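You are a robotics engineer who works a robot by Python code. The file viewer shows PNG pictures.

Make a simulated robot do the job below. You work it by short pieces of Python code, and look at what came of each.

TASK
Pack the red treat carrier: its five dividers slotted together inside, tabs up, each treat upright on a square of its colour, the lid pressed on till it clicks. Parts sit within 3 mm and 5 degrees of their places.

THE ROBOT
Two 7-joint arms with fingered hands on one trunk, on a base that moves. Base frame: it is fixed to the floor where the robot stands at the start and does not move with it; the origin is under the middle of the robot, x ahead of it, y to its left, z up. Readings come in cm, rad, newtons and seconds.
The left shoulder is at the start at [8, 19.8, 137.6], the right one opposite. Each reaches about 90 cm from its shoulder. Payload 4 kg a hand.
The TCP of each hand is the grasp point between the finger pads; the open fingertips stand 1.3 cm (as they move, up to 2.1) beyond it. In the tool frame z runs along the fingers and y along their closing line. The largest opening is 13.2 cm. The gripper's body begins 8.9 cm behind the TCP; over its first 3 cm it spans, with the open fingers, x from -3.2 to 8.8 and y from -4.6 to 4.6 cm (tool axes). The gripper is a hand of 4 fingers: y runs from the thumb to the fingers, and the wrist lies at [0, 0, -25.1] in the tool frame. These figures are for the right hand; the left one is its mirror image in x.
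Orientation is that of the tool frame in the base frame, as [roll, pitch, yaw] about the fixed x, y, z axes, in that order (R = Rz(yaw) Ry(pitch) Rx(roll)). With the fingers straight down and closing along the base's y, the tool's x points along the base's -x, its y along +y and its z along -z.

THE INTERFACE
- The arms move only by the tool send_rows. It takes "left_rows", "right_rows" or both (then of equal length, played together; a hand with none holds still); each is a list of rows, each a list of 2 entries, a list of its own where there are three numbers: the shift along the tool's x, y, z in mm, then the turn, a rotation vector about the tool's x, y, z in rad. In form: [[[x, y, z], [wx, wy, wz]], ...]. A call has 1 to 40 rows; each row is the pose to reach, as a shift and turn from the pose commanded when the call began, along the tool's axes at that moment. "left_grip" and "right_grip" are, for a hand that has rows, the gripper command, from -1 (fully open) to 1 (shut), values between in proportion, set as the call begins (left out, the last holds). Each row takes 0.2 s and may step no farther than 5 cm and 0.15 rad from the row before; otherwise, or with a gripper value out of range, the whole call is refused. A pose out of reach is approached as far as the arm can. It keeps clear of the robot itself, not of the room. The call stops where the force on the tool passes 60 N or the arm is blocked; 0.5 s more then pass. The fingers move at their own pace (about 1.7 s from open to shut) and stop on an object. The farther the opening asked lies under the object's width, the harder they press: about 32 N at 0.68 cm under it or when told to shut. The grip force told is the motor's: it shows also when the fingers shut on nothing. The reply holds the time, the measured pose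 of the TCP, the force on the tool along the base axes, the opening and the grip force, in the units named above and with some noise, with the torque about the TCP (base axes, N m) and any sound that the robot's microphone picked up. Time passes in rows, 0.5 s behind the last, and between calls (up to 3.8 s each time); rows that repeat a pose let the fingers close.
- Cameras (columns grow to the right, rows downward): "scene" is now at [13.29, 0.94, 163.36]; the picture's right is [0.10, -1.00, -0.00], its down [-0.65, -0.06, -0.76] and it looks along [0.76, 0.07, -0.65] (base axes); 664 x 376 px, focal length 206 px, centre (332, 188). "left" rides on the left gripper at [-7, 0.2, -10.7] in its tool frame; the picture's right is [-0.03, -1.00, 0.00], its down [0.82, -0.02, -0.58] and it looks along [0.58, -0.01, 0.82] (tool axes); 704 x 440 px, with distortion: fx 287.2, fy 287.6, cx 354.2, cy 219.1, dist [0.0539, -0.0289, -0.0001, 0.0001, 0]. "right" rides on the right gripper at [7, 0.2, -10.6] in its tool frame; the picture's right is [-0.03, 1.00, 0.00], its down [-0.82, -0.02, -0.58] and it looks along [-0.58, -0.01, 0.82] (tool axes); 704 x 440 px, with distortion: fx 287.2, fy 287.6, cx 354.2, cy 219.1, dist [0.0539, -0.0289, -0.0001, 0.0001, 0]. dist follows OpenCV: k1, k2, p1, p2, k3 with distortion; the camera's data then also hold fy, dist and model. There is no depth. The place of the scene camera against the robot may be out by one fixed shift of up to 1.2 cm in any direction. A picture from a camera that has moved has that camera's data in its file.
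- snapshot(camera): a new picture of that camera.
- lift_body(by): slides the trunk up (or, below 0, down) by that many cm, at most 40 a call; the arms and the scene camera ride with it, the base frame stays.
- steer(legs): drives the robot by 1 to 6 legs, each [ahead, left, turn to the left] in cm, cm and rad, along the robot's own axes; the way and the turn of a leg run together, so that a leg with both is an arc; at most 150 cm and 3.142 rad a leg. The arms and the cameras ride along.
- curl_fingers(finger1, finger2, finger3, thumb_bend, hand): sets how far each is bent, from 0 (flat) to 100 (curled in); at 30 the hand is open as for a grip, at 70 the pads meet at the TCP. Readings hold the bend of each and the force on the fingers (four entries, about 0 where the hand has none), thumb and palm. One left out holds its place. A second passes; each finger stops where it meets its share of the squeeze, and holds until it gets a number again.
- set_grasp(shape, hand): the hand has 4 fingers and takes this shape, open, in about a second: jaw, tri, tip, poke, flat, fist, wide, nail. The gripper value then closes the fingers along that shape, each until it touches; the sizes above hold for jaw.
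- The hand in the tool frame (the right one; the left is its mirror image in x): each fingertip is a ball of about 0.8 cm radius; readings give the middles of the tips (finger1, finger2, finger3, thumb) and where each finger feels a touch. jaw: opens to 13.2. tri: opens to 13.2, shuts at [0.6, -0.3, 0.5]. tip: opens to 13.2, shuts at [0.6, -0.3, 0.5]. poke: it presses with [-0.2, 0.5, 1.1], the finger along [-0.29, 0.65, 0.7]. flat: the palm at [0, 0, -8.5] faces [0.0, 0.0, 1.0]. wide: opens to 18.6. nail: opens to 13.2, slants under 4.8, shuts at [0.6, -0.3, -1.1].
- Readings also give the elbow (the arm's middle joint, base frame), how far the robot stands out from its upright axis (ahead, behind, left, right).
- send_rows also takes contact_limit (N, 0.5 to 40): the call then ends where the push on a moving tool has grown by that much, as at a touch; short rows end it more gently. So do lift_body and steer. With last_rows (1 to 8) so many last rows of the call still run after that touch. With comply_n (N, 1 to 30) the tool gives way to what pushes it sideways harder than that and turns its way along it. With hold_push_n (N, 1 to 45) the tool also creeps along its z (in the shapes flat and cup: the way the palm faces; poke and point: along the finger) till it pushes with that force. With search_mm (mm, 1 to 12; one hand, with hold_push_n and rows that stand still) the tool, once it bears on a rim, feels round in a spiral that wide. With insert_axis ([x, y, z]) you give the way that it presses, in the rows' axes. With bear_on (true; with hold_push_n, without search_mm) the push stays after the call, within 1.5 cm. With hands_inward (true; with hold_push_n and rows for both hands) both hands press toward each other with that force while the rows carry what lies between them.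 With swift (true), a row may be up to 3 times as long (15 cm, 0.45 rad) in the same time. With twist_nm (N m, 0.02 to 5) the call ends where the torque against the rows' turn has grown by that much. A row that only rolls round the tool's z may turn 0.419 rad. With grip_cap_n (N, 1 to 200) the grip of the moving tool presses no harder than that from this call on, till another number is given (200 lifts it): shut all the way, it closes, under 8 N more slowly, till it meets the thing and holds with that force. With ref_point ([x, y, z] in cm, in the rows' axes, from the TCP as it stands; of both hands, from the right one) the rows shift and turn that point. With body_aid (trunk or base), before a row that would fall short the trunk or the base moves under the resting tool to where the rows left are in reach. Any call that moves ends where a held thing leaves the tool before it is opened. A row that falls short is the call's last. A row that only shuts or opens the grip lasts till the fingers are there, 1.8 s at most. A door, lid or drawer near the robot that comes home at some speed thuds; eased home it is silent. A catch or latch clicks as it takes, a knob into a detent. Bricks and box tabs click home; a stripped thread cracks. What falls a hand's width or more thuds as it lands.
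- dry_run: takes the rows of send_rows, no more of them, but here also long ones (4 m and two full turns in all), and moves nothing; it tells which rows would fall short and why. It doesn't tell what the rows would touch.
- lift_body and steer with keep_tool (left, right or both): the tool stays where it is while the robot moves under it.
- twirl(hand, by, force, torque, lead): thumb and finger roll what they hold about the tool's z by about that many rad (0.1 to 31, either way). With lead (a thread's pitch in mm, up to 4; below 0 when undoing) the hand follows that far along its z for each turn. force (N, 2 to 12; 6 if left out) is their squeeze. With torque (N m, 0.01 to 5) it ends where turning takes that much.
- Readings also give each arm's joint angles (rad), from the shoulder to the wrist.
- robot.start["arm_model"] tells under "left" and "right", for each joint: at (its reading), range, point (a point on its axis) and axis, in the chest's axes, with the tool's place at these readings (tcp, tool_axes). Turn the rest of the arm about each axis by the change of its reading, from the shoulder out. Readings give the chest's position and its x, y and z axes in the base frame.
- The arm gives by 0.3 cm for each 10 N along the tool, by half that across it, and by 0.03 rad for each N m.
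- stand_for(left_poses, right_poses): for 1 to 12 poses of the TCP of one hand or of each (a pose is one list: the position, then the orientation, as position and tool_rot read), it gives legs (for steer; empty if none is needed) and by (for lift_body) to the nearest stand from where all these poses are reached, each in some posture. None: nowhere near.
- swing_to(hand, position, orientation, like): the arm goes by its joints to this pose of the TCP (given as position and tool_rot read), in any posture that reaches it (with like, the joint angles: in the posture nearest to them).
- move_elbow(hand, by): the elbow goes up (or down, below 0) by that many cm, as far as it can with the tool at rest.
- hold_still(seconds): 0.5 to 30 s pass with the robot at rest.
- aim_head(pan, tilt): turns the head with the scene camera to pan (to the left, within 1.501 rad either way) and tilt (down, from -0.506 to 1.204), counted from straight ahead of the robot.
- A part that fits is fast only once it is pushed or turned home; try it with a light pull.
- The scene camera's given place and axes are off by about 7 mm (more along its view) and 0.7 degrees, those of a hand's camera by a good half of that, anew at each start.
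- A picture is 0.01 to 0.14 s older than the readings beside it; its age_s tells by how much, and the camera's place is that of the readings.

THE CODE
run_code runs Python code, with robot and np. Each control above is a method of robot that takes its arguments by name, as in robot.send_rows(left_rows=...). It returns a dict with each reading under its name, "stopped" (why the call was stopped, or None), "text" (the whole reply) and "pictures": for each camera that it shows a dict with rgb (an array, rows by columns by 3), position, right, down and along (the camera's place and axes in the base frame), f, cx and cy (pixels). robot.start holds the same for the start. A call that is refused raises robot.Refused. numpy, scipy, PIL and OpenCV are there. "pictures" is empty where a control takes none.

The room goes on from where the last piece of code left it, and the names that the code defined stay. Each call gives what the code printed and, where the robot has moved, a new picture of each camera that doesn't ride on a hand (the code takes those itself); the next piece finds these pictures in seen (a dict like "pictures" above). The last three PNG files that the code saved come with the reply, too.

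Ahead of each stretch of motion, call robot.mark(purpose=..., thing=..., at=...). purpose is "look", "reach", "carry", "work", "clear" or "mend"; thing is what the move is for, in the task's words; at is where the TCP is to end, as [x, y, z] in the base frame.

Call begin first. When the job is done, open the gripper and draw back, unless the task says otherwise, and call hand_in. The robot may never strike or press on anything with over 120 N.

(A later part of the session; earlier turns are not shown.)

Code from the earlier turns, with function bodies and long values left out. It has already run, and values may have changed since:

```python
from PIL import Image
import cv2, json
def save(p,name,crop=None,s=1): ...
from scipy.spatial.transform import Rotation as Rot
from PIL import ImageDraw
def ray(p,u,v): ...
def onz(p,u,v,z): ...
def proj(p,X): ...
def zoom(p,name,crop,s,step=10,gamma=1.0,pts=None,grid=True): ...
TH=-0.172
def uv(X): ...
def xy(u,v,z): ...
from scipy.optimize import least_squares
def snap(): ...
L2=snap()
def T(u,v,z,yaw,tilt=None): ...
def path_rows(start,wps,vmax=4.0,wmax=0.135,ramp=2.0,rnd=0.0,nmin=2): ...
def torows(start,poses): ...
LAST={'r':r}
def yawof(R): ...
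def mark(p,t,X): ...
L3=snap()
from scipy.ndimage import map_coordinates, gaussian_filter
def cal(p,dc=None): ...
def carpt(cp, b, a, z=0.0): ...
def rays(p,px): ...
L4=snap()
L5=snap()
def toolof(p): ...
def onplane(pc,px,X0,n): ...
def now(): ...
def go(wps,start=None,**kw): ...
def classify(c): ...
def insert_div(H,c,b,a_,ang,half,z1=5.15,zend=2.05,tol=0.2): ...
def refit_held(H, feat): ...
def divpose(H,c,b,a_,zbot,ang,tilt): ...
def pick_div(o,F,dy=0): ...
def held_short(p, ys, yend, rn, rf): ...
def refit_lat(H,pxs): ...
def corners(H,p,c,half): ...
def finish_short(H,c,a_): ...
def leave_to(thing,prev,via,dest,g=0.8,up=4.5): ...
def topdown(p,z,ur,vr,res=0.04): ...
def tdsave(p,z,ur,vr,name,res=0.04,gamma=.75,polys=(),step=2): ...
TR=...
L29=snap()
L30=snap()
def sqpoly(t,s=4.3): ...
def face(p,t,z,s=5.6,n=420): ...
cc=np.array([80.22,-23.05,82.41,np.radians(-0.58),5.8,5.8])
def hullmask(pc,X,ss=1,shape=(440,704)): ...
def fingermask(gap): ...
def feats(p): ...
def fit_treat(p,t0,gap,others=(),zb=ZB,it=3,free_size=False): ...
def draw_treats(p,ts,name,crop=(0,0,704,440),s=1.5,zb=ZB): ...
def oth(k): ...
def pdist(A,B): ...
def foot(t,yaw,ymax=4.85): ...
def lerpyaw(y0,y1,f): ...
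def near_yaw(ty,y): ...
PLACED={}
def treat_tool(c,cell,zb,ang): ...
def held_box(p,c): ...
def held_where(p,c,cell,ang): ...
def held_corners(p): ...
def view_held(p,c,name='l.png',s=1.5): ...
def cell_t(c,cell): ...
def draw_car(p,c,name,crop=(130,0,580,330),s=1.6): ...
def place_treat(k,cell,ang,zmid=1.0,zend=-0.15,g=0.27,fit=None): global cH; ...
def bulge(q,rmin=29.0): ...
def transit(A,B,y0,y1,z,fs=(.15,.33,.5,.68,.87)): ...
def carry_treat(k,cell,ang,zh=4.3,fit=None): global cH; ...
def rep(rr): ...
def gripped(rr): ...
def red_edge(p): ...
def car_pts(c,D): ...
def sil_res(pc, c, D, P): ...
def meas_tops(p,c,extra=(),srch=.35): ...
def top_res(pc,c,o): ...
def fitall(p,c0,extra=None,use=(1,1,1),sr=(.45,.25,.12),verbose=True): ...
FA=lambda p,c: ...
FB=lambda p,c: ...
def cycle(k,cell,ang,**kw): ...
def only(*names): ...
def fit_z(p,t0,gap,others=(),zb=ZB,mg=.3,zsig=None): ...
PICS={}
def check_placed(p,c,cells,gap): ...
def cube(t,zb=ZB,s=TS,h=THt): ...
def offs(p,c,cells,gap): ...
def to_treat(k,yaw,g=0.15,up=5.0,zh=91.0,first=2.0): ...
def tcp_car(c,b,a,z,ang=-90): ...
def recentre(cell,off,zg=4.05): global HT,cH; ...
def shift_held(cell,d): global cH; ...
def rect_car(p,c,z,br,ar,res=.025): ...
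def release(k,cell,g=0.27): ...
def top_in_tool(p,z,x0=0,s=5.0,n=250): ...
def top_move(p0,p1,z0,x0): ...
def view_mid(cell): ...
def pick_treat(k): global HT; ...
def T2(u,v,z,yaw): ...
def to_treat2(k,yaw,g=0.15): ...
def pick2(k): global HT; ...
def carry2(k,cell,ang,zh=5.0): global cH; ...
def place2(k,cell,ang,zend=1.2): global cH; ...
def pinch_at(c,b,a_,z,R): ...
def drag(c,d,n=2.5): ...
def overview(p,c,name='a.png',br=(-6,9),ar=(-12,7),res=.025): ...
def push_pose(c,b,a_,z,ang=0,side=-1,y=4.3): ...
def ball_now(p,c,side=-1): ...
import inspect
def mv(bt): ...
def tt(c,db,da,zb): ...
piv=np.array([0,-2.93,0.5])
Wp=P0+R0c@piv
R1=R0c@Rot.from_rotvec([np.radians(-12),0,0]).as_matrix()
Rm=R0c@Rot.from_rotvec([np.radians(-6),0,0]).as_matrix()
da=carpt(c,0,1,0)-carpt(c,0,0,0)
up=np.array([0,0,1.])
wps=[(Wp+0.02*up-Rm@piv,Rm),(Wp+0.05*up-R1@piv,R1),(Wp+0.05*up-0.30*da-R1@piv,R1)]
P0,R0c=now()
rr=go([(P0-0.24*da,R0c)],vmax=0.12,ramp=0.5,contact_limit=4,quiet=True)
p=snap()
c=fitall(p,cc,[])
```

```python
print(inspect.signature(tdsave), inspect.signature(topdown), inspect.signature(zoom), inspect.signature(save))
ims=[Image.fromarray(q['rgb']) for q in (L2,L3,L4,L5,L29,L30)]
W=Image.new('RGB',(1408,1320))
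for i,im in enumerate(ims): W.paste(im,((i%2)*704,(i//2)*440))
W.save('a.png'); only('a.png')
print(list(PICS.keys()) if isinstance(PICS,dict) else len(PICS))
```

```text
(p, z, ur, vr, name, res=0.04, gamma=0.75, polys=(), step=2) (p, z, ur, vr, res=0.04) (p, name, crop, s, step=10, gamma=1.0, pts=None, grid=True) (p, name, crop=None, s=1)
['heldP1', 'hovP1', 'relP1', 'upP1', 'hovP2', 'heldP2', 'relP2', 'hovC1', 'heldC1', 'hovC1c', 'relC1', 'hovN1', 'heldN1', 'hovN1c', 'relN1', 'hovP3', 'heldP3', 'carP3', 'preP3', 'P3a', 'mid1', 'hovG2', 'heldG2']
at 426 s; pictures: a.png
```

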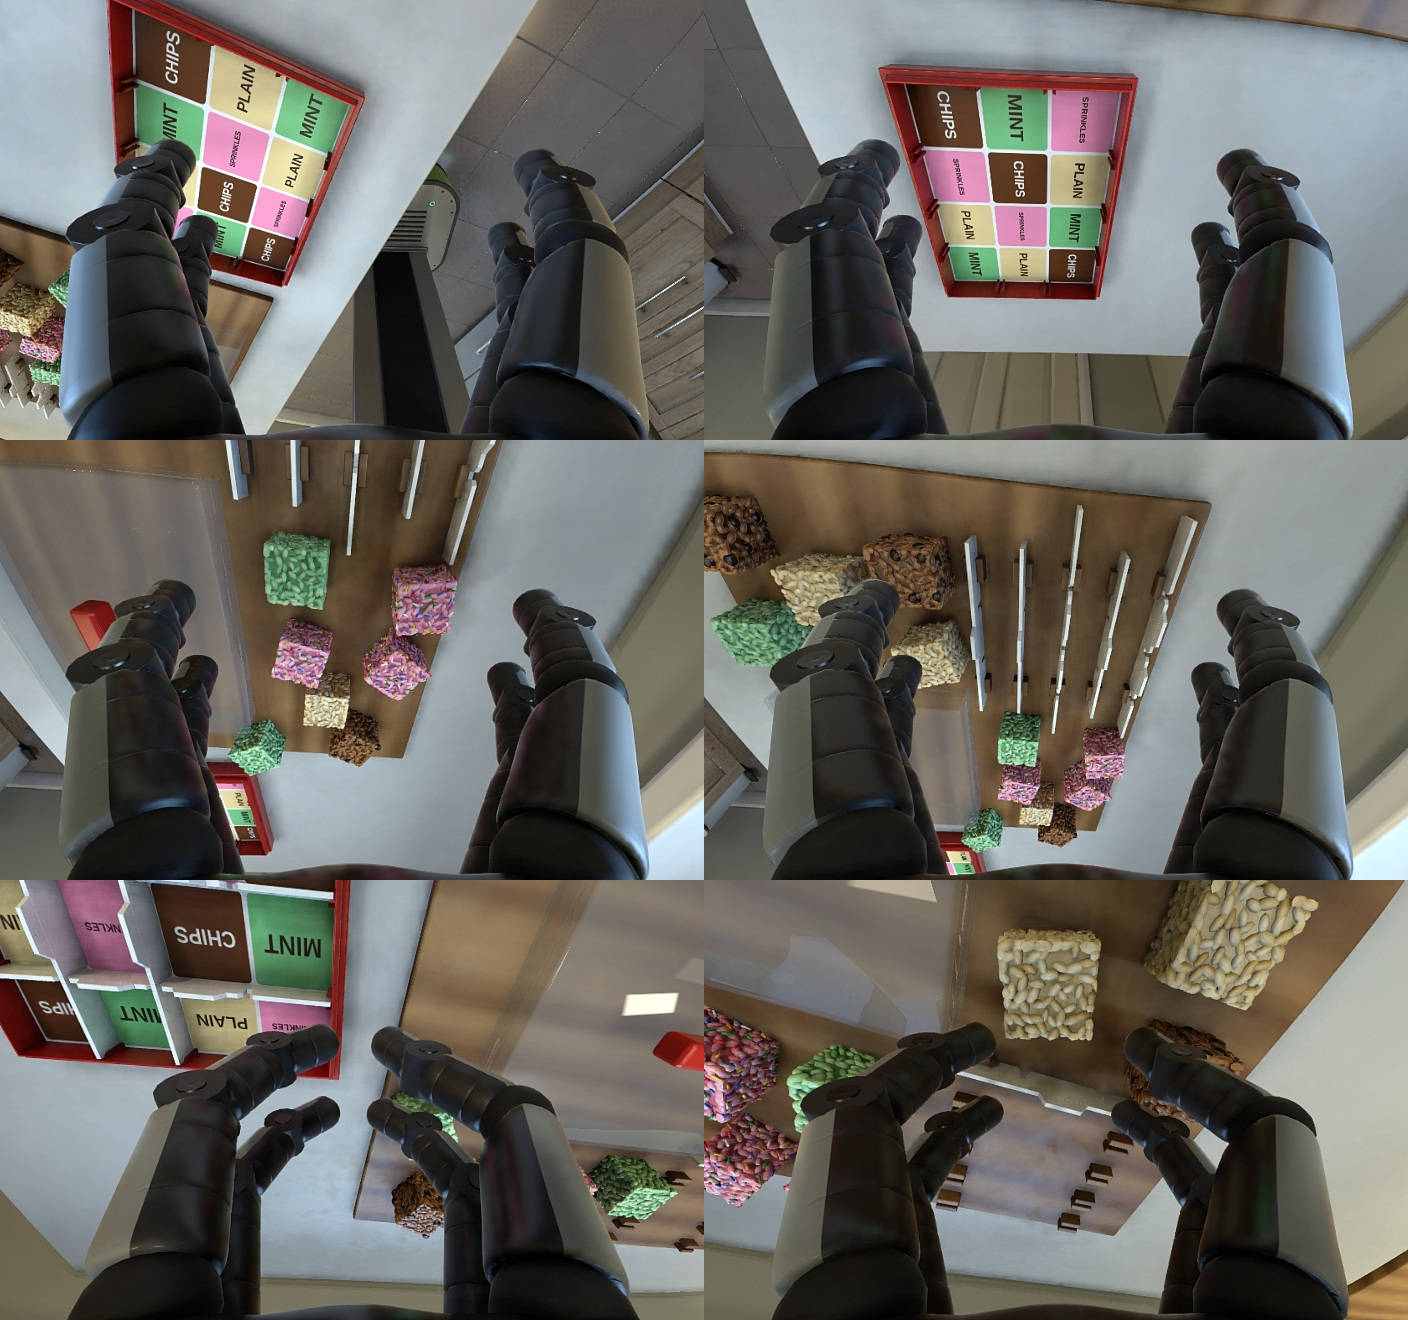

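```python
for q in (L3,L4):
    Pq,Rq=toolof(q); print(uv(Pq), yawof(Rq))
P0,R0c=now()
wps=[(P0+0.15*da+np.array([0,0,1.2]),R0c),(P0+0.5*da+np.array([0,0,3.2]),R0c@Rot.from_rotvec([0.08,0,0]).as_matrix()),T(80.4,-13.0,95,-35),T(81,-11.5,99,-80)]
poses=path_rows((P0,R0c),wps,vmax=3.0,wmax=0.135,ramp=2,rnd=0.7)
print(len(poses))
d=robot.dry_run(left_rows=torows((P0,R0c),[wps[1],wps[2],wps[3],T(83,0,99,-92),T(84.5,14.1,97,-94),T(84.5,14.1,87.6,-94)]))
print(d['text'])
```

```text
[ 84.045 -13.898  96.961] -89.93841906952507
[104.127  19.904  97.494] -90.07336983758819
14
left hand would fall short: row 5 (row 5: the arm would meet the robot's body; short by 8.5 cm and 0.035 rad; another posture of the arm reaches the last pose; with body_aid the robot looks for a place from which the rows are in reach)
left fingertips at the last pose, as now bent (base frame): [[83.1, 1.9, 87.1], [82.3, -1.6, 87.1], [88.2, -3.0, 87.2], [89.1, 0.5, 87.1]]
at 426 s; pictures: scene
```

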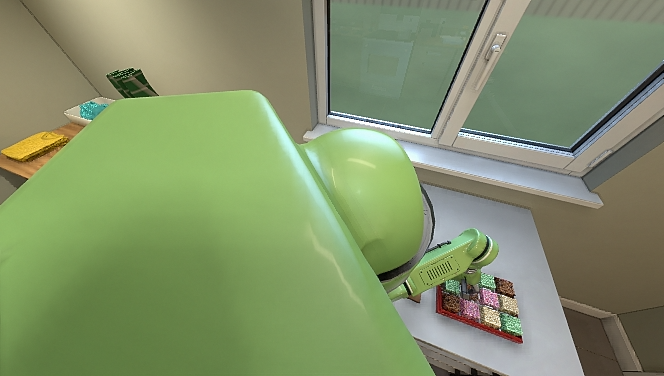

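```python
def dr(ps):
    d=robot.dry_run(left_rows=torows(now(),ps)); print(d['text'].split('\n')[0][:400])
base=[wps[1],wps[2],T(82,-12,97,-80)]
for z in (95,93,92,91):
    print(z); dr(base+[T(84.5,-2,96,-92),T(85,7,z+1,-94),T(84.5,14.1,z,-94),T(84.5,14.1,87.6,-94)])
for z in (93,91):
    print('u+',z); dr(base+[T(86,-2,96,-92),T(88,7,z+1,-94),T(87,14.1,z,-94),T(84.5,14.1,z-1,-94),T(84.5,14.1,87.6,-94)])
r=LAST['r']; print({k:r[k] for k in r if k not in ('text','pictures')})
```

```text
95
every row is in reach
93
every row is in reach
92
every row is in reach
91
every row is in reach
u+ 93
every row is in reach
u+ 91
every row is in reach
{'stopped': None, 'time': 426.3, 'left_position': [76.5, -27.82, 87.85], 'left_tool_rot': [2.93, 0.008, -0.183], 'left_wrist_force': [1.0, 0.0, 0.3], 'left_wrist_torque': [0.01, 0.03, 0.02], 'left_finger_gap': 4.54, 'left_grip_force': 0.0, 'left_shape': 'jaw', 'left_bend': [56.0, 56.0, 56.0, 56.0], 'left_finger forces': [0.0, 0.0, 0.0, 0.0, 0.1, 0.0], 'left_fingertips': [[-1.76, 3.03, 0.56], [1.76, 2.96, 0.49], [1.81, -3.09, 0.51], [-1.73, -3.12, 0.4]], 'left_joint angles': [0.164, 0.084, 0.075, 1.758, 2.517, 2.185, 1.712], 'left_elbow': [62.74, 3.22, 105.64], 'right_position': [33.61, -27.81, 99.69], 'right_tool_rot': [-3.141, -0.003, 1.922], 'right_wrist_force': [-0.1, 0.3, 0.9], 'right_wrist_torque': [0.01, 0.01, 0.0], 'right_finger_gap': 13.19, 'right_grip_force': 0.0, 'right_shape': 'jaw', 'right_bend': [30.0, 30.0, 30.0, 30.0], 'right_finger forces': [0.0, 0.1, 0.1, 0.0, 0.1, 0.0], 'right_fingertips': [[1.86, 7.39, 0.48], [-1.75, 7.38, 0.41], [-1.83, -7.34, 0.53], [1.78, -7.44, 0.5]], 'right_joint angles': [-0.091, -0.885, 1.363, 1.56, 1.925, 2.777, 0.445], 'right_elbow': [20.9, -1.51, 114.51], "left joints allow a turn about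 the tool's z of": [4.712, -1.222], 'trunk travel left (down, up)': [-79.3, 4.7], 'robot x, y, heading': [37.88, 10.7, -1.223], 'stands out': [55.9, 27.5, 31.6, 27.5], 'chest position': [37.85, 10.57, 138.28], 'chest axes': [[0.3456, -0.9384, -0.0014], [0.9384, 0.3456, -0.0002], [0.0007, -0.0012, 1.0]], 'head pan, tilt': [1.4, 0.85]}
at 426 s; pictures: scene
```

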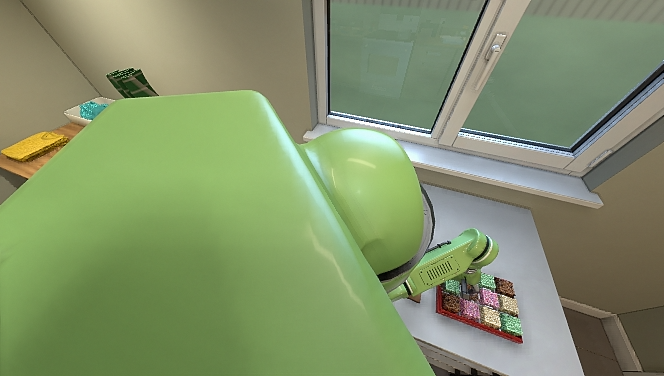

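```python
P0,R0c=now()
wps=[(P0+0.15*da+np.array([0,0,1.5]),R0c),(P0+0.5*da+np.array([0,0,3.5]),R0c@Rot.from_rotvec([0.08,0,0]).as_matrix()),T(80.5,-13.3,94.5,-38),T(81.5,-12.3,97.5,-86)]
mark('clear','treats packed; rise toward the lid',wps[-1][0])
rr=go(wps,vmax=3.0,wmax=0.135,ramp=2,rnd=0.7,left_grip=-0.8)
p=snap(); L38=p; c38=fitall(p,cc,[])
save(p,'l.png',None,1.5)
overview(p,c38,br=(-11,11),ar=(-14,14),res=0.025); only('l.png','a.png')
```

```text
t 429.7 uvz [ 81.49 -12.24  97.66] yaw -85.9 F [ 0.  -0.7 -0.4] gap 11.98 stop None
   fit sq 7 rim 157 tops 26 cp [ 80.16 -22.96  82.43] yaw -0.52
at 430 s; pictures: scene, l.png, a.png
```

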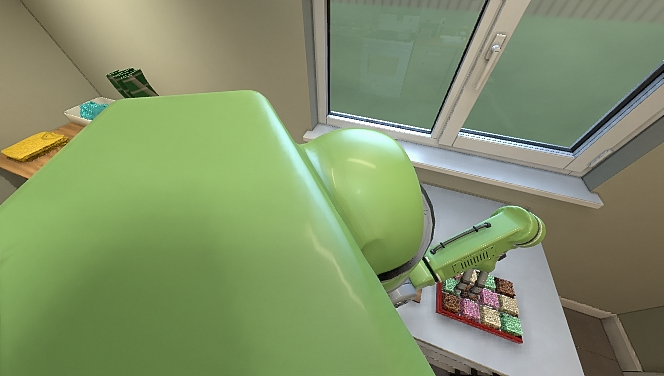

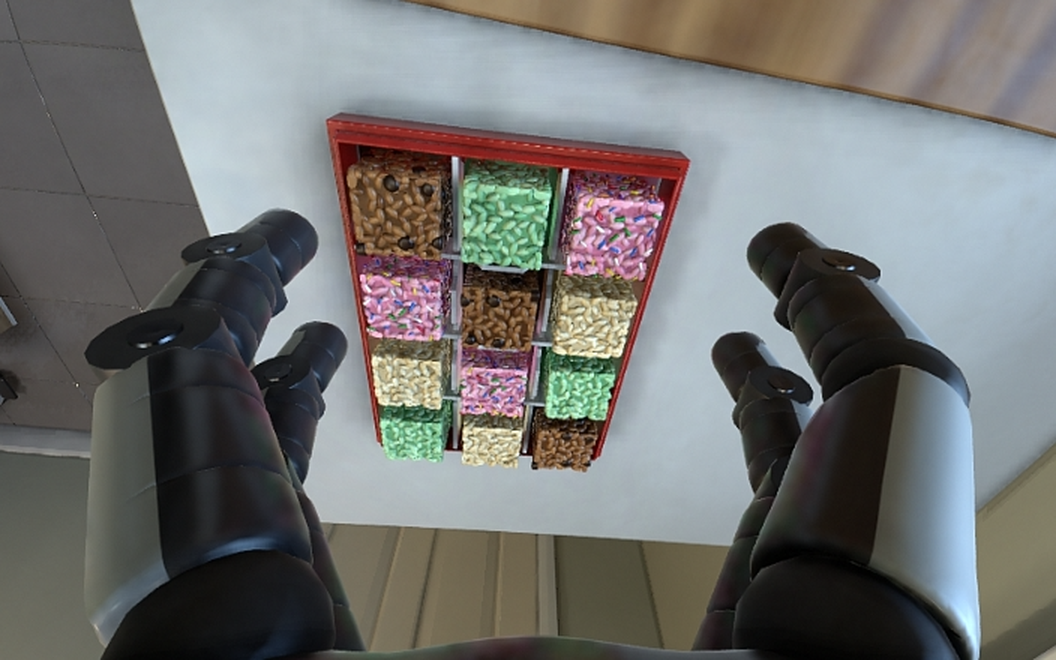

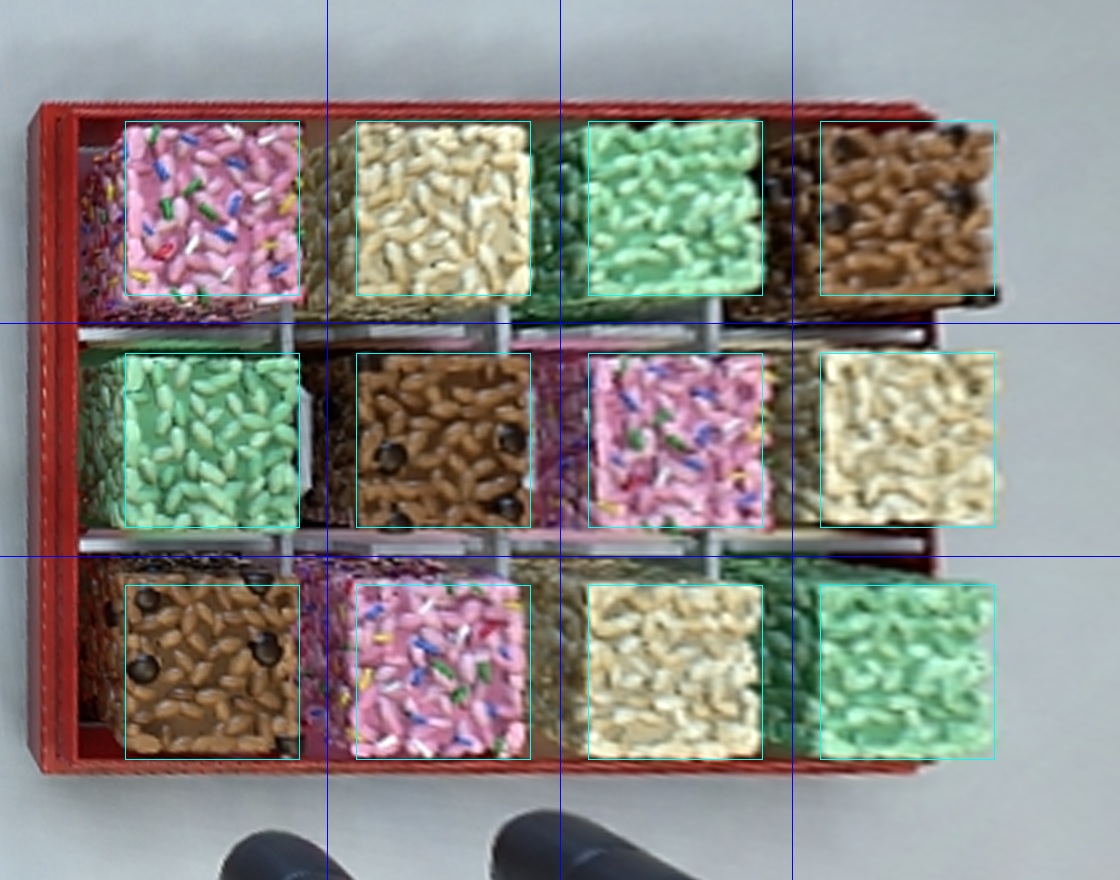

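```python
wps=[T(84.3,-2,96.5,-92),T(85,7,95,-94),T(84.6,14.1,93.5,-94)]
mark('reach','lid handle',T(84.5,14.1,87.8,-94)[0])
rr=go(wps,vmax=3.6,wmax=0.135,ramp=2,rnd=0.7,left_grip=-0.2)
p=snap(); L39=p
save(p,'l.png',None,2); only('l.png')
```

```text
t 432.3 uvz [84.59 14.18 93.51] yaw -93.7 F [ 0.5 -0.5 -0.3] gap 7.9 stop None
at 432 s; pictures: scene, l.png
```

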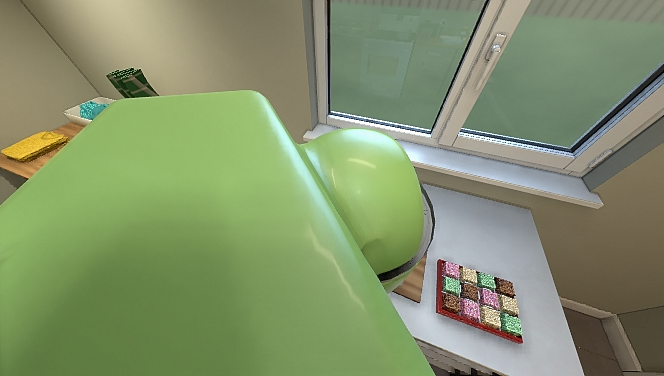

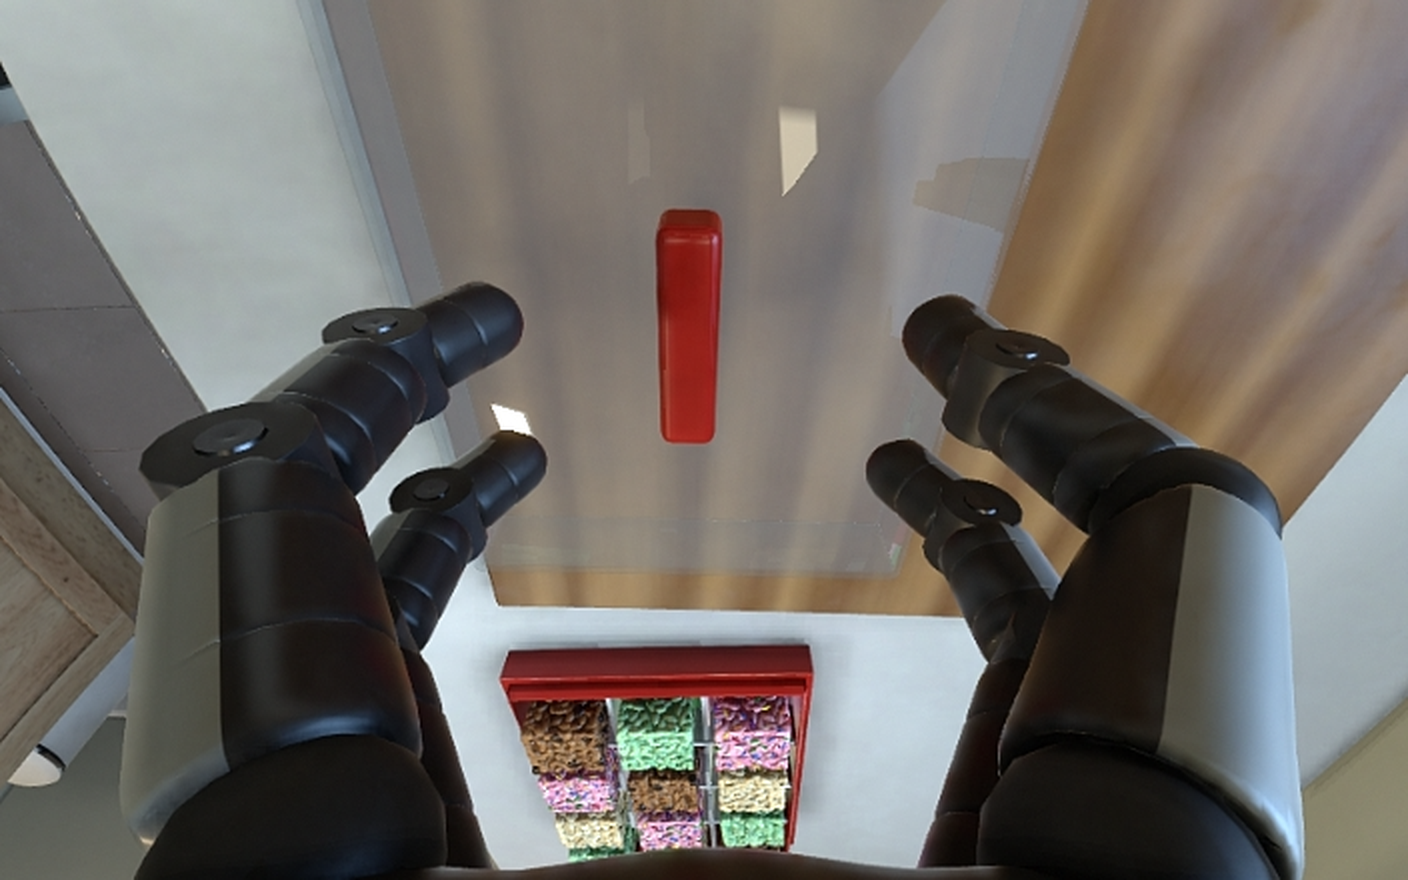

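```python
def avgsnap(n=6):
    ps=[snap() for _ in range(n)]
    p=dict(ps[0]); p['rgb']=np.mean([q['rgb'].astype(float) for q in ps],0).round().astype(np.uint8); p['f32']=np.mean([q['rgb'].astype(np.float32) for q in ps],0)
    for k in ('position','right','down','along'): p[k]=np.mean([np.array(q[k],float) for q in ps],0)
    print('std pos',np.std([q['position'] for q in ps],0))
    return p
L39=avgsnap(8)
def enh(p,name,crop=(0,0,704,440),s=2,k=5,sig=6):
    im=p.get('f32',p['rgb'].astype(np.float32))
    bl=cv2.GaussianBlur(im,(0,0),sig)
    o=np.clip(128+k*(im-bl),0,255).astype(np.uint8)
    I=Image.fromarray(o).crop(crop); I=I.resize((int(I.width*s),int(I.height*s)),Image.BICUBIC); I.save(name); return I
enh(L39,'a.png',(130,0,580,330),3)
zoom(L39,'b.png',(310,90,380,235),7)
only('a.png','b.png')
```

```text
std pos [0. 0. 0.]
at 432 s; pictures: a.png, b.png
```

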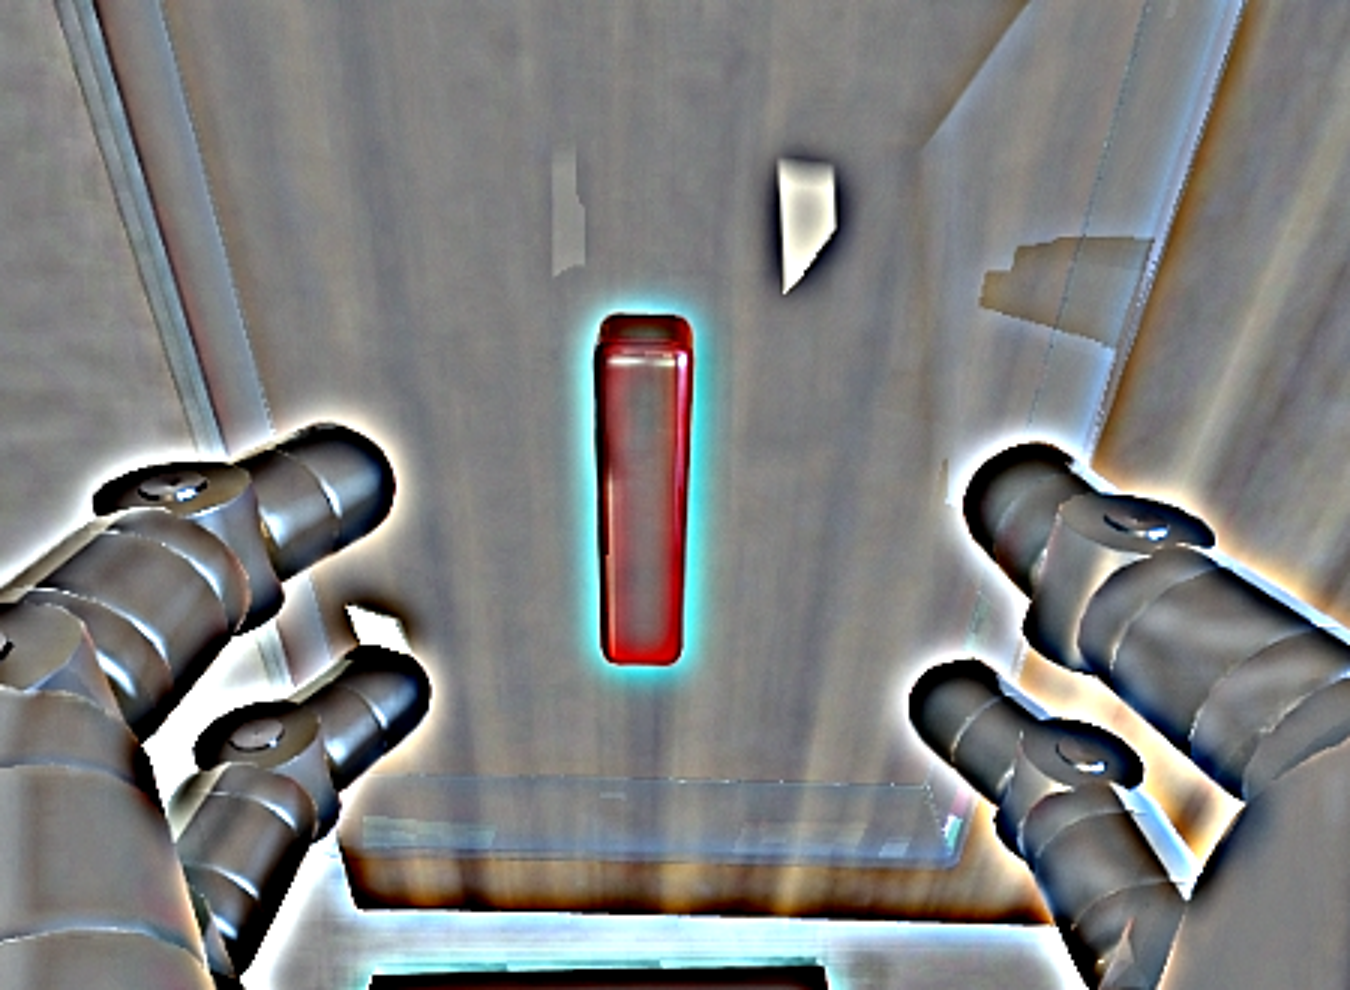

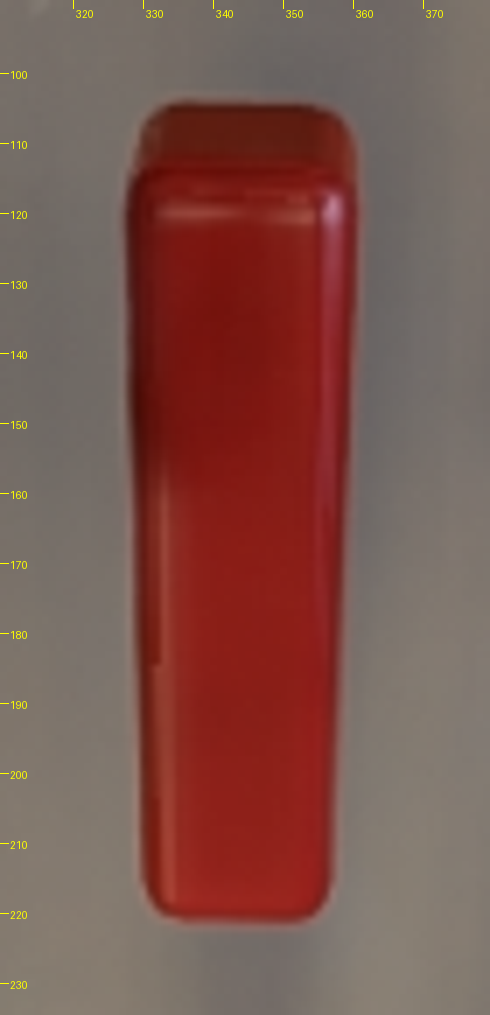

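```python
allp={k:v for k,v in globals().items() if k[0]=='L' and k[1:].isdigit() and isinstance(v,dict) and 'rgb' in v and 'dist' in v}
allp.update({k:v for k,v in PICS.items() if isinstance(v,dict) and 'rgb' in v})
Hc=xy(84.3,14.1,87.5)
vis=[]
for k,q in allp.items():
    try:
        qq=cal(q); px=proj(qq,Hc)
        px=np.ravel(px)
        dep=(Hc-np.array(qq['position']))@np.array(qq['along'])
        dd=(Hc-np.array(qq['position'])); 
        if dep>0.45*np.linalg.norm(dd) and -10<px[0]<714 and -10<px[1]<450:
            x0,y0=int(px[0]),int(px[1]); sub=q['rgb'][max(0,y0-40):y0+40,max(0,x0-40):x0+40].astype(int)
            red=((sub[...,0]>2.2*sub[...,1])&(sub[...,0]>60)).sum()
            if red>80: vis.append(k); print(k,px.round(),red,uv(qq['position']).round(1))
    except Exception as e: print(k,'err',e)
```

```text
L4 [111. 197.] 921 [104.   26.9 108. ]
L7 [102. 426.] 457 [104.7  39.   96.6]
L11 [ 39. 378.] 2200 [112.5  38.3  99.9]
L12 [  9. 419.] 1175 [112.4  38.6  96.7]
L17 [ 75. 391.] 1802 [109.3  39.   99.1]
L18 [ 54. 434.] 1481 [108.2  38.9  95.9]
L19 [ 46. 434.] 1634 [108.7  38.7  95.8]
L39 [351. 156.] 2396 [ 84.9  21.2 104. ]
hovP2 [ 62. 308.] 2362 [112.5  15.6 101.4]
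heldP2 [ 20. 356.] 2753 [112.5  15.7  97.7]
at 432 s; pictures: none, as the robot has not moved
```

```python
W=Image.new('RGB',(1400,700))
for i,k in enumerate(['L4','L7','L11','L17','L18','hovP2','heldP2','L29']):
    q=allp[k]; px=np.ravel(proj(cal(q),Hc)); x0=int(np.clip(px[0]-70,0,704-140)); y0=int(np.clip(px[1]-70,0,440-140))
    W.paste(Image.fromarray(q['rgb'][y0:y0+140,x0:x0+140]).resize((350,350),Image.BICUBIC),((i%4)*350,(i//4)*350))
W.save('a.png'); only('a.png')
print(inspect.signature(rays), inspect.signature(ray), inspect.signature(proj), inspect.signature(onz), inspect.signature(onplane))
```

```text
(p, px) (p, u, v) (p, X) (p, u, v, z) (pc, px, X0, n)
at 432 s; pictures: a.png
```

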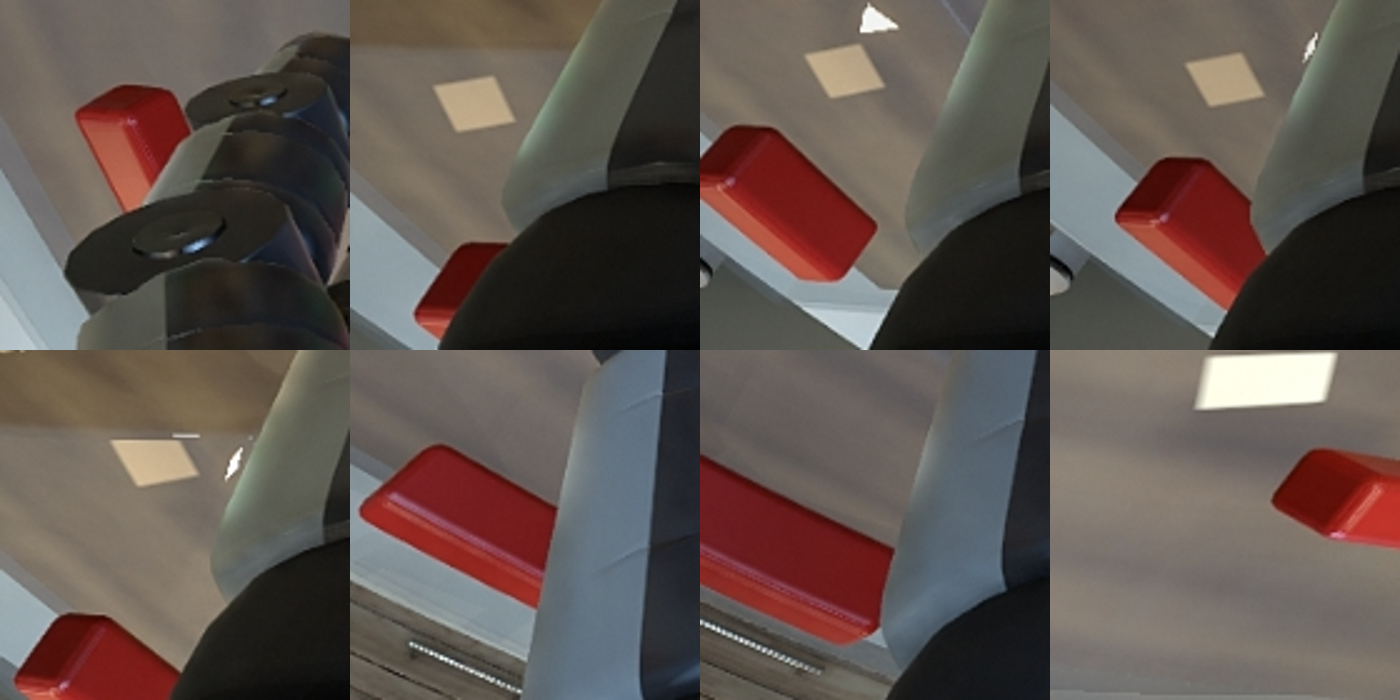

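```python
from skimage import measure as _m
```

```text
Traceback (most recent call last):
  File "code141", line 1, in <module>
    from skimage import measure as _m
ModuleNotFoundError: No module named 'skimage'
at 432 s; pictures: none, as the robot has not moved
```

```python
def handle_pts(q,Hc,rad=110):
    im=q['rgb'].astype(np.float32)
    s=4
    big=cv2.resize(im,None,fx=s,fy=s,interpolation=cv2.INTER_CUBIC)
    ratio=(big[...,0]-0.5*(big[...,1]+big[...,2]))/(big.sum(2)/3+10)
    m=(ratio>0.62).astype(np.uint8)
    px=np.ravel(proj(cal(q),Hc))
    cs,_=cv2.findContours(m,cv2.RETR_EXTERNAL,cv2.CHAIN_APPROX_NONE)
    best=None
    for cn in cs:
        if cv2.contourArea(cn)<150*s*s: continue
        dd=-cv2.pointPolygonTest(cn,(float(px[0]*s),float(px[1]*s)),True)/s
        if dd<45 and (best is None or dd<best[0]): best=(dd,cn)
    cn=best[1][:,0,:].astype(float)
    from scipy.ndimage import gaussian_filter1d
    sm=gaussian_filter1d(cn,6,axis=0,mode='wrap'); tg=np.roll(sm,-3,0)-np.roll(sm,3,0); tg/=np.linalg.norm(tg,axis=1)[:,None]+1e-9
    nr=np.c_[-tg[:,1],tg[:,0]]
    if np.mean(np.sum(nr*(sm-sm.mean(0)),1))<0: nr=-nr
    out=[]
    for P_,n_ in zip(sm[::10],nr[::10]):
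        P_=(P_+0.5)/s-0.5
        if not(5<P_[0]<698 and 5<P_[1]<434): continue
        ts=np.arange(-3,3.01,0.25)
        sam=np.stack([map_coordinates(im[...,ch],[P_[1]+ts*n_[1],P_[0]+ts*n_[0]],order=1) for ch in range(3)],1)
        o=sam[-1]
        if o.mean()<65: continue
        g=sam[:,1]; mid=(g[2]+g[-1])/2
        i=np.where((g[:-1]<mid)&(g[1:]>=mid))[0]
        if len(i)==0: continue
        i=i[-1]; t=ts[i]+0.25*(mid-g[i])/(g[i+1]-g[i])
        out.append(P_+t*n_)
    return np.array(out)
def raybox(o,D,lo,hi):
    # min distance between rays (o,D) and axis-aligned box, by projection iterations (signed approx)
    t=((lo+hi)/2-o)@D.T
    for _ in range(60):
        X=o+t[:,None]*D; Y=np.clip(X,lo,hi); t=np.sum((Y-o)*D,1)
    X=o+t[:,None]*D; Y=np.clip(X,lo,hi)
    return np.linalg.norm(X-Y,axis=1)
names=['L39','L4','L11','L17','L18','hovP2','heldP2','L29']
HD=[]
for k in names:
    q=allp[k]
    try:
        pts=handle_pts(q,Hc if k!='L29' else xy(84.3,11,87.5)); qq=cal(q)
        D=rays(qq,pts); D=np.array(D); D/=np.linalg.norm(D,axis=1)[:,None]
        HD.append((k,np.array(qq['position'],float),D,pts)); print(k,len(pts))
    except Exception as e: print(k,e)
def hres(x,det=False):
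    u,v,yw,hw,hl,z0,z1,r=x[:8]
    Rz=Rot.from_euler('z',TH+np.radians(yw)).as_matrix(); C=xy(u,v,0)
    res=[]
    for i,(k,o,D,_) in enumerate(HD):
        off=np.zeros(3) if i==0 else x[8+3*(i-1):11+3*(i-1)]
        oo=(o+off-C)@Rz; DD_=D@Rz
        d=raybox(oo,DD_,np.array([-hw+r,-hl+r,z0+r]),np.array([hw-r,hl-r,z1-r]))-r
        res.append(d/0.03)
    if det: return res
    return np.r_[np.concatenate(res),x[8:]/0.15*3]
x0=np.r_[84.3,14.1,-4,0.85,3.6,86.5,88.3,0.35,np.zeros(3*(len(HD)-1))]
s=least_squares(hres,x0,loss='soft_l1',x_scale=0.1,max_nfev=60)
print(s.x[:8].round(3)); print(s.x[8:].reshape(-1,3).round(2)); print([ (np.median(np.abs(r))*0.03).round(3) for r in hres(s.x,True)])
HF=s.x[:8]
```

```text
L39 110
L4 46
L11 58
L17 52
L18 31
hovP2 77
heldP2 67
L29 41
[84.278 13.532 -3.919  1.42   3.892 85.949 89.408 -0.   ]
[[ 0.  0. -0.]
 [-0. -0.  0.]
 [-0.  0. -0.]
 [-0.  0. -0.]
 [-0.  0.  0.]
 [-0. -0.  0.]
 [ 0. -0.  0.]]
[np.float64(0.0), np.float64(0.0), np.float64(0.0), np.float64(0.0), np.float64(0.0), np.float64(0.0), np.float64(0.0), np.float64(0.0)]
at 432 s; pictures: none, as the robot has not moved
```

```python
def sdf(X,cen,h):
    q=np.abs(X-cen)-h
    return np.linalg.norm(np.maximum(q,0),axis=-1)+np.minimum(q.max(-1),0)
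def raybox(o,D,lo,hi):
    cen=(lo+hi)/2; h=(hi-lo)/2
    t0=(cen-o)@D.T; a=t0-6; b=t0+6
    for _ in range(26):
        m1=a+(b-a)*0.382; m2=a+(b-a)*0.618
        f1=sdf(o+m1[:,None]*D,cen,h); f2=sdf(o+m2[:,None]*D,cen,h)
        k=f1<f2; b=np.where(k,m2,b); a=np.where(k,a,m1)
    return sdf(o+((a+b)/2)[:,None]*D,cen,h)
s=least_squares(hres,x0,loss='soft_l1',x_scale=0.1,max_nfev=40,diff_step=None,jac='3-point')
print(s.x[:8].round(3)); print(s.x[8:].reshape(-1,3).round(2)); print([ (np.median(np.abs(r))*0.03).round(3) for r in hres(s.x,True)])
HF=s.x[:8]
```

```text
[83.862 13.489 -4.227  0.854  3.384 86.754 88.662 -0.103]
[[ 0.01 -0.04  0.04]
 [ 0.14 -0.26  0.05]
 [ 0.01 -0.21  0.02]
 [ 0.02 -0.12  0.02]
 [-0.01 -0.17  0.15]
 [-0.05 -0.25  0.03]
 [ 0.02 -0.07  0.17]]
[np.float64(0.021), np.float64(0.024), np.float64(0.01), np.float64(0.008), np.float64(0.012), np.float64(0.011), np.float64(0.009), np.float64(0.02)]
at 432 s; pictures: none, as the robot has not moved
```

```python
for r_ in (0.2,0.3,0.4):
    f=lambda y:hres(np.r_[y[:7],r_,y[7:]])
    s2=least_squares(f,np.r_[HF[:7],s.x[8:]],loss='soft_l1',x_scale=0.1,max_nfev=25,jac='3-point')
    print(r_,s2.x[:7].round(3),s2.cost)
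    if r_==0.3: HF=np.r_[s2.x[:7],r_]
def lid_rect(p,F,z,yr=(-12,12),xr=(-14,14),res=0.025,k=0):
    # F=(origin,R) lid frame: x across(b), y along(a); picture right=+b, up=+a
    qq=cal(p); bs=np.arange(yr[0],yr[1],res); as_=np.arange(xr[1],xr[0],-res)
    B,A_=np.meshgrid(bs,as_)
    X=F[0]+np.c_[B.ravel(),A_.ravel(),np.full(B.size,z)]@F[1].T
    px=np.array(proj(qq,X)).reshape(B.shape+(2,)).astype(np.float32)
    im=p['rgb'].astype(np.float32)
    if k: im=np.clip(128+k*(im-cv2.GaussianBlur(im,(0,0),6)),0,255)
    dep=((X-qq['position'])@qq['along']/np.linalg.norm(X-qq['position'],axis=1)).reshape(B.shape)
    o=cv2.remap(im,px[...,0],px[...,1],cv2.INTER_CUBIC); o[dep<0.5]=0
    return Image.fromarray(np.clip(o,0,255).astype(np.uint8))
FL=(xy(HF[0],HF[1],83.0),Rot.from_euler('z',TH+np.radians(HF[2])).as_matrix())
def gridon(I,yr,xr,res):
    d=ImageDraw.Draw(I)
    for b in range(int(yr[0]),int(yr[1])+1):
        x=(b-yr[0])/res; d.line([x,0,x,10],fill=(255,255,0)); d.text((x+2,10),str(b),fill=(255,255,0))
    for a in range(int(xr[0]),int(xr[1])+1):
        y=(xr[1]-a)/res; d.line([0,y,10,y],fill=(255,255,0)); d.text((12,y-5),str(a),fill=(255,255,0))
    return I
for z,nm in ((3.7,'a.png'),(0,'b.png')):
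    I=lid_rect(L39,FL,z,(-13,13),(-15,9),0.025,k=4); gridon(I,(-13,13),(-15,9),0.025)
    d=ImageDraw.Draw(I); 
    for b in (-9.3,9.3):
        for a in range(-12,9,2): x=(b+13)/0.025; y=(9-a)/0.025; d.line([x,y,x,y+8],fill=(255,0,0))
    for b in range(-9,10,2): x=(b+13)/0.025; y=(9+12.2)/0.025; d.line([x,y,x+8,y],fill=(255,0,0))
    I.save(nm)
only('a.png','b.png')
```

```text
0.2 [83.865 13.527 -4.189  0.858  3.409 86.834 88.872] 784.0518923141866
0.3 [83.857 13.474 -4.13   0.869  3.452 86.72  88.817] 784.5030366752271
0.4 [83.852 13.445 -4.153  0.882  3.494 86.647 88.809] 795.0962065305275
at 432 s; pictures: a.png, b.png
```

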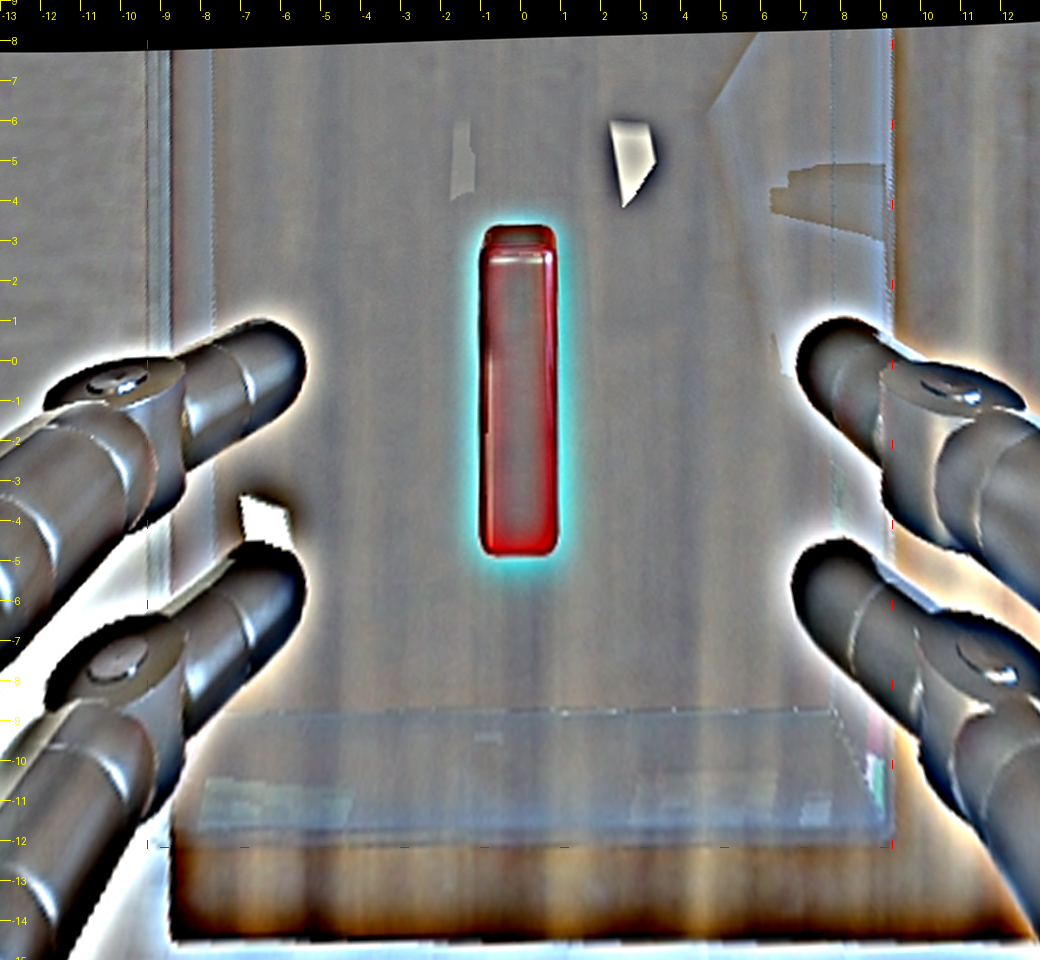

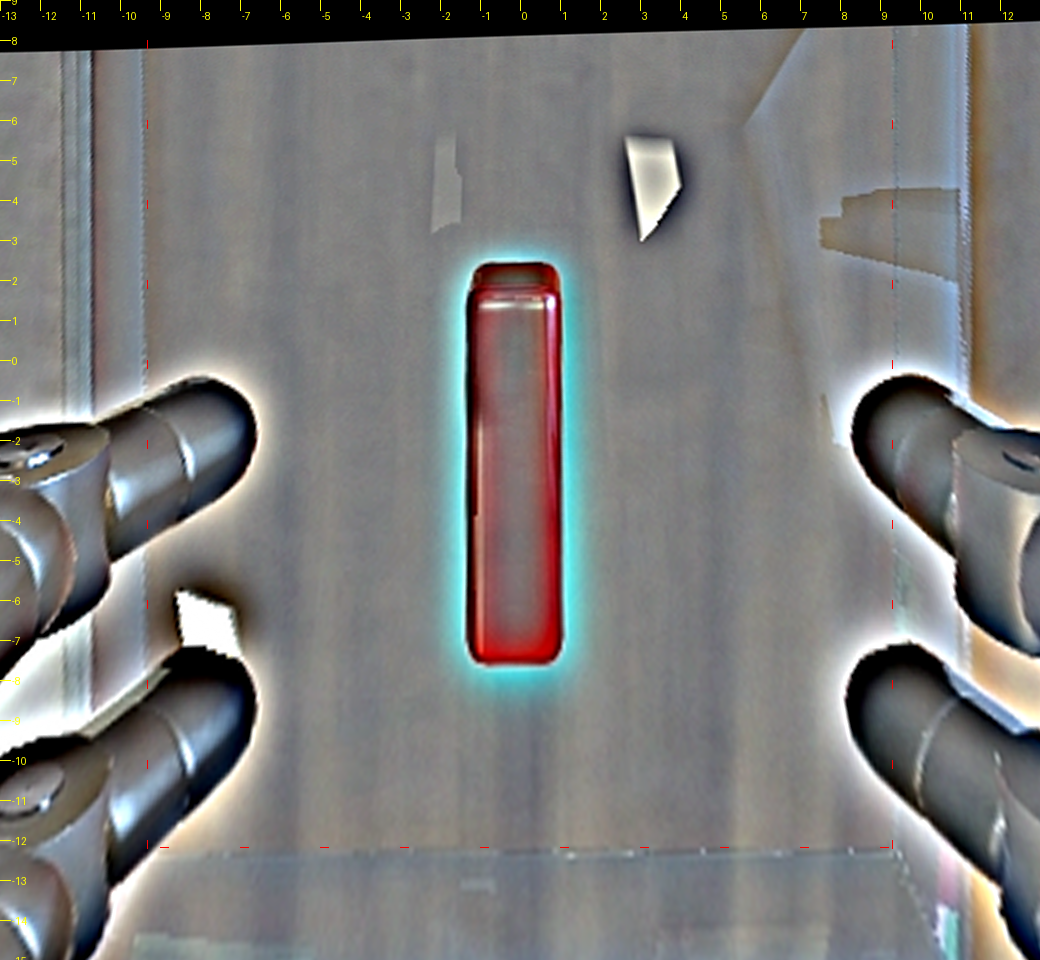

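```python
Tg=T(HF[0],HF[1],88.35,-90+HF[2])
mark('reach','lid handle',Tg[0])
rr=go([(Tg[0]+np.array([0,0,2.0]),Tg[1]),Tg],vmax=1.0,ramp=1,rnd=0.5,left_grip=0.42,contact_limit=5)
print(rr['left_finger forces'])
p=snap(); L40=p
def fit_handle(p,x0,free=(0,1,2,5),dims=None):
    Hc_=xy(x0[0],x0[1],(x0[5]+x0[6])/2)
    pts=handle_pts(p,Hc_); qq=cal(p); D=np.array(rays(qq,pts)); D/=np.linalg.norm(D,axis=1)[:,None]; o=np.array(qq['position'],float)
    def f(y):
        x=x0.copy(); x[0],x[1],x[2]=y[:3]; x[5]+=y[3]; x[6]+=y[3]
        u,v,yw,hw,hl,z0,z1,r=x
        Rz=Rot.from_euler('z',TH+np.radians(yw)).as_matrix(); C=xy(u,v,0)
        return (raybox((o-C)@Rz,D@Rz,np.array([-hw+r,-hl+r,z0+r]),np.array([hw-r,hl-r,z1-r]))-r)/0.02
    s=least_squares(f,np.r_[x0[:3],0],loss='soft_l1',x_scale=0.1,jac='3-point',max_nfev=30)
    print('handle fit',s.x.round(3),len(pts),'med',(np.median(np.abs(s.fun))*0.02).round(3))
    return s.x
y=fit_handle(p,HF)
Pn,Rn=toolof(p); print('handle base centre in tool',(Rn.T@(xy(y[0],y[1],HF[5]+y[3])-Pn)).round(3),'yaw tool',yawof(Rn))
save(p,'l.png',None,1.5); only('l.png')
```

```text
t 435.1 uvz [83.92 13.51 88.38] yaw -94.1 F [0.1 1.2 0.8] gap 3.83 stop None
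[0.3, 0.0, 0.0, 0.0, 0.0, 0.1]
handle fit [83.765 13.558 -3.945  0.099] 144 med 0.011
handle base centre in tool [0.039 0.181 1.477] yaw tool -94.09055889855209
at 435 s; pictures: scene, l.png
```

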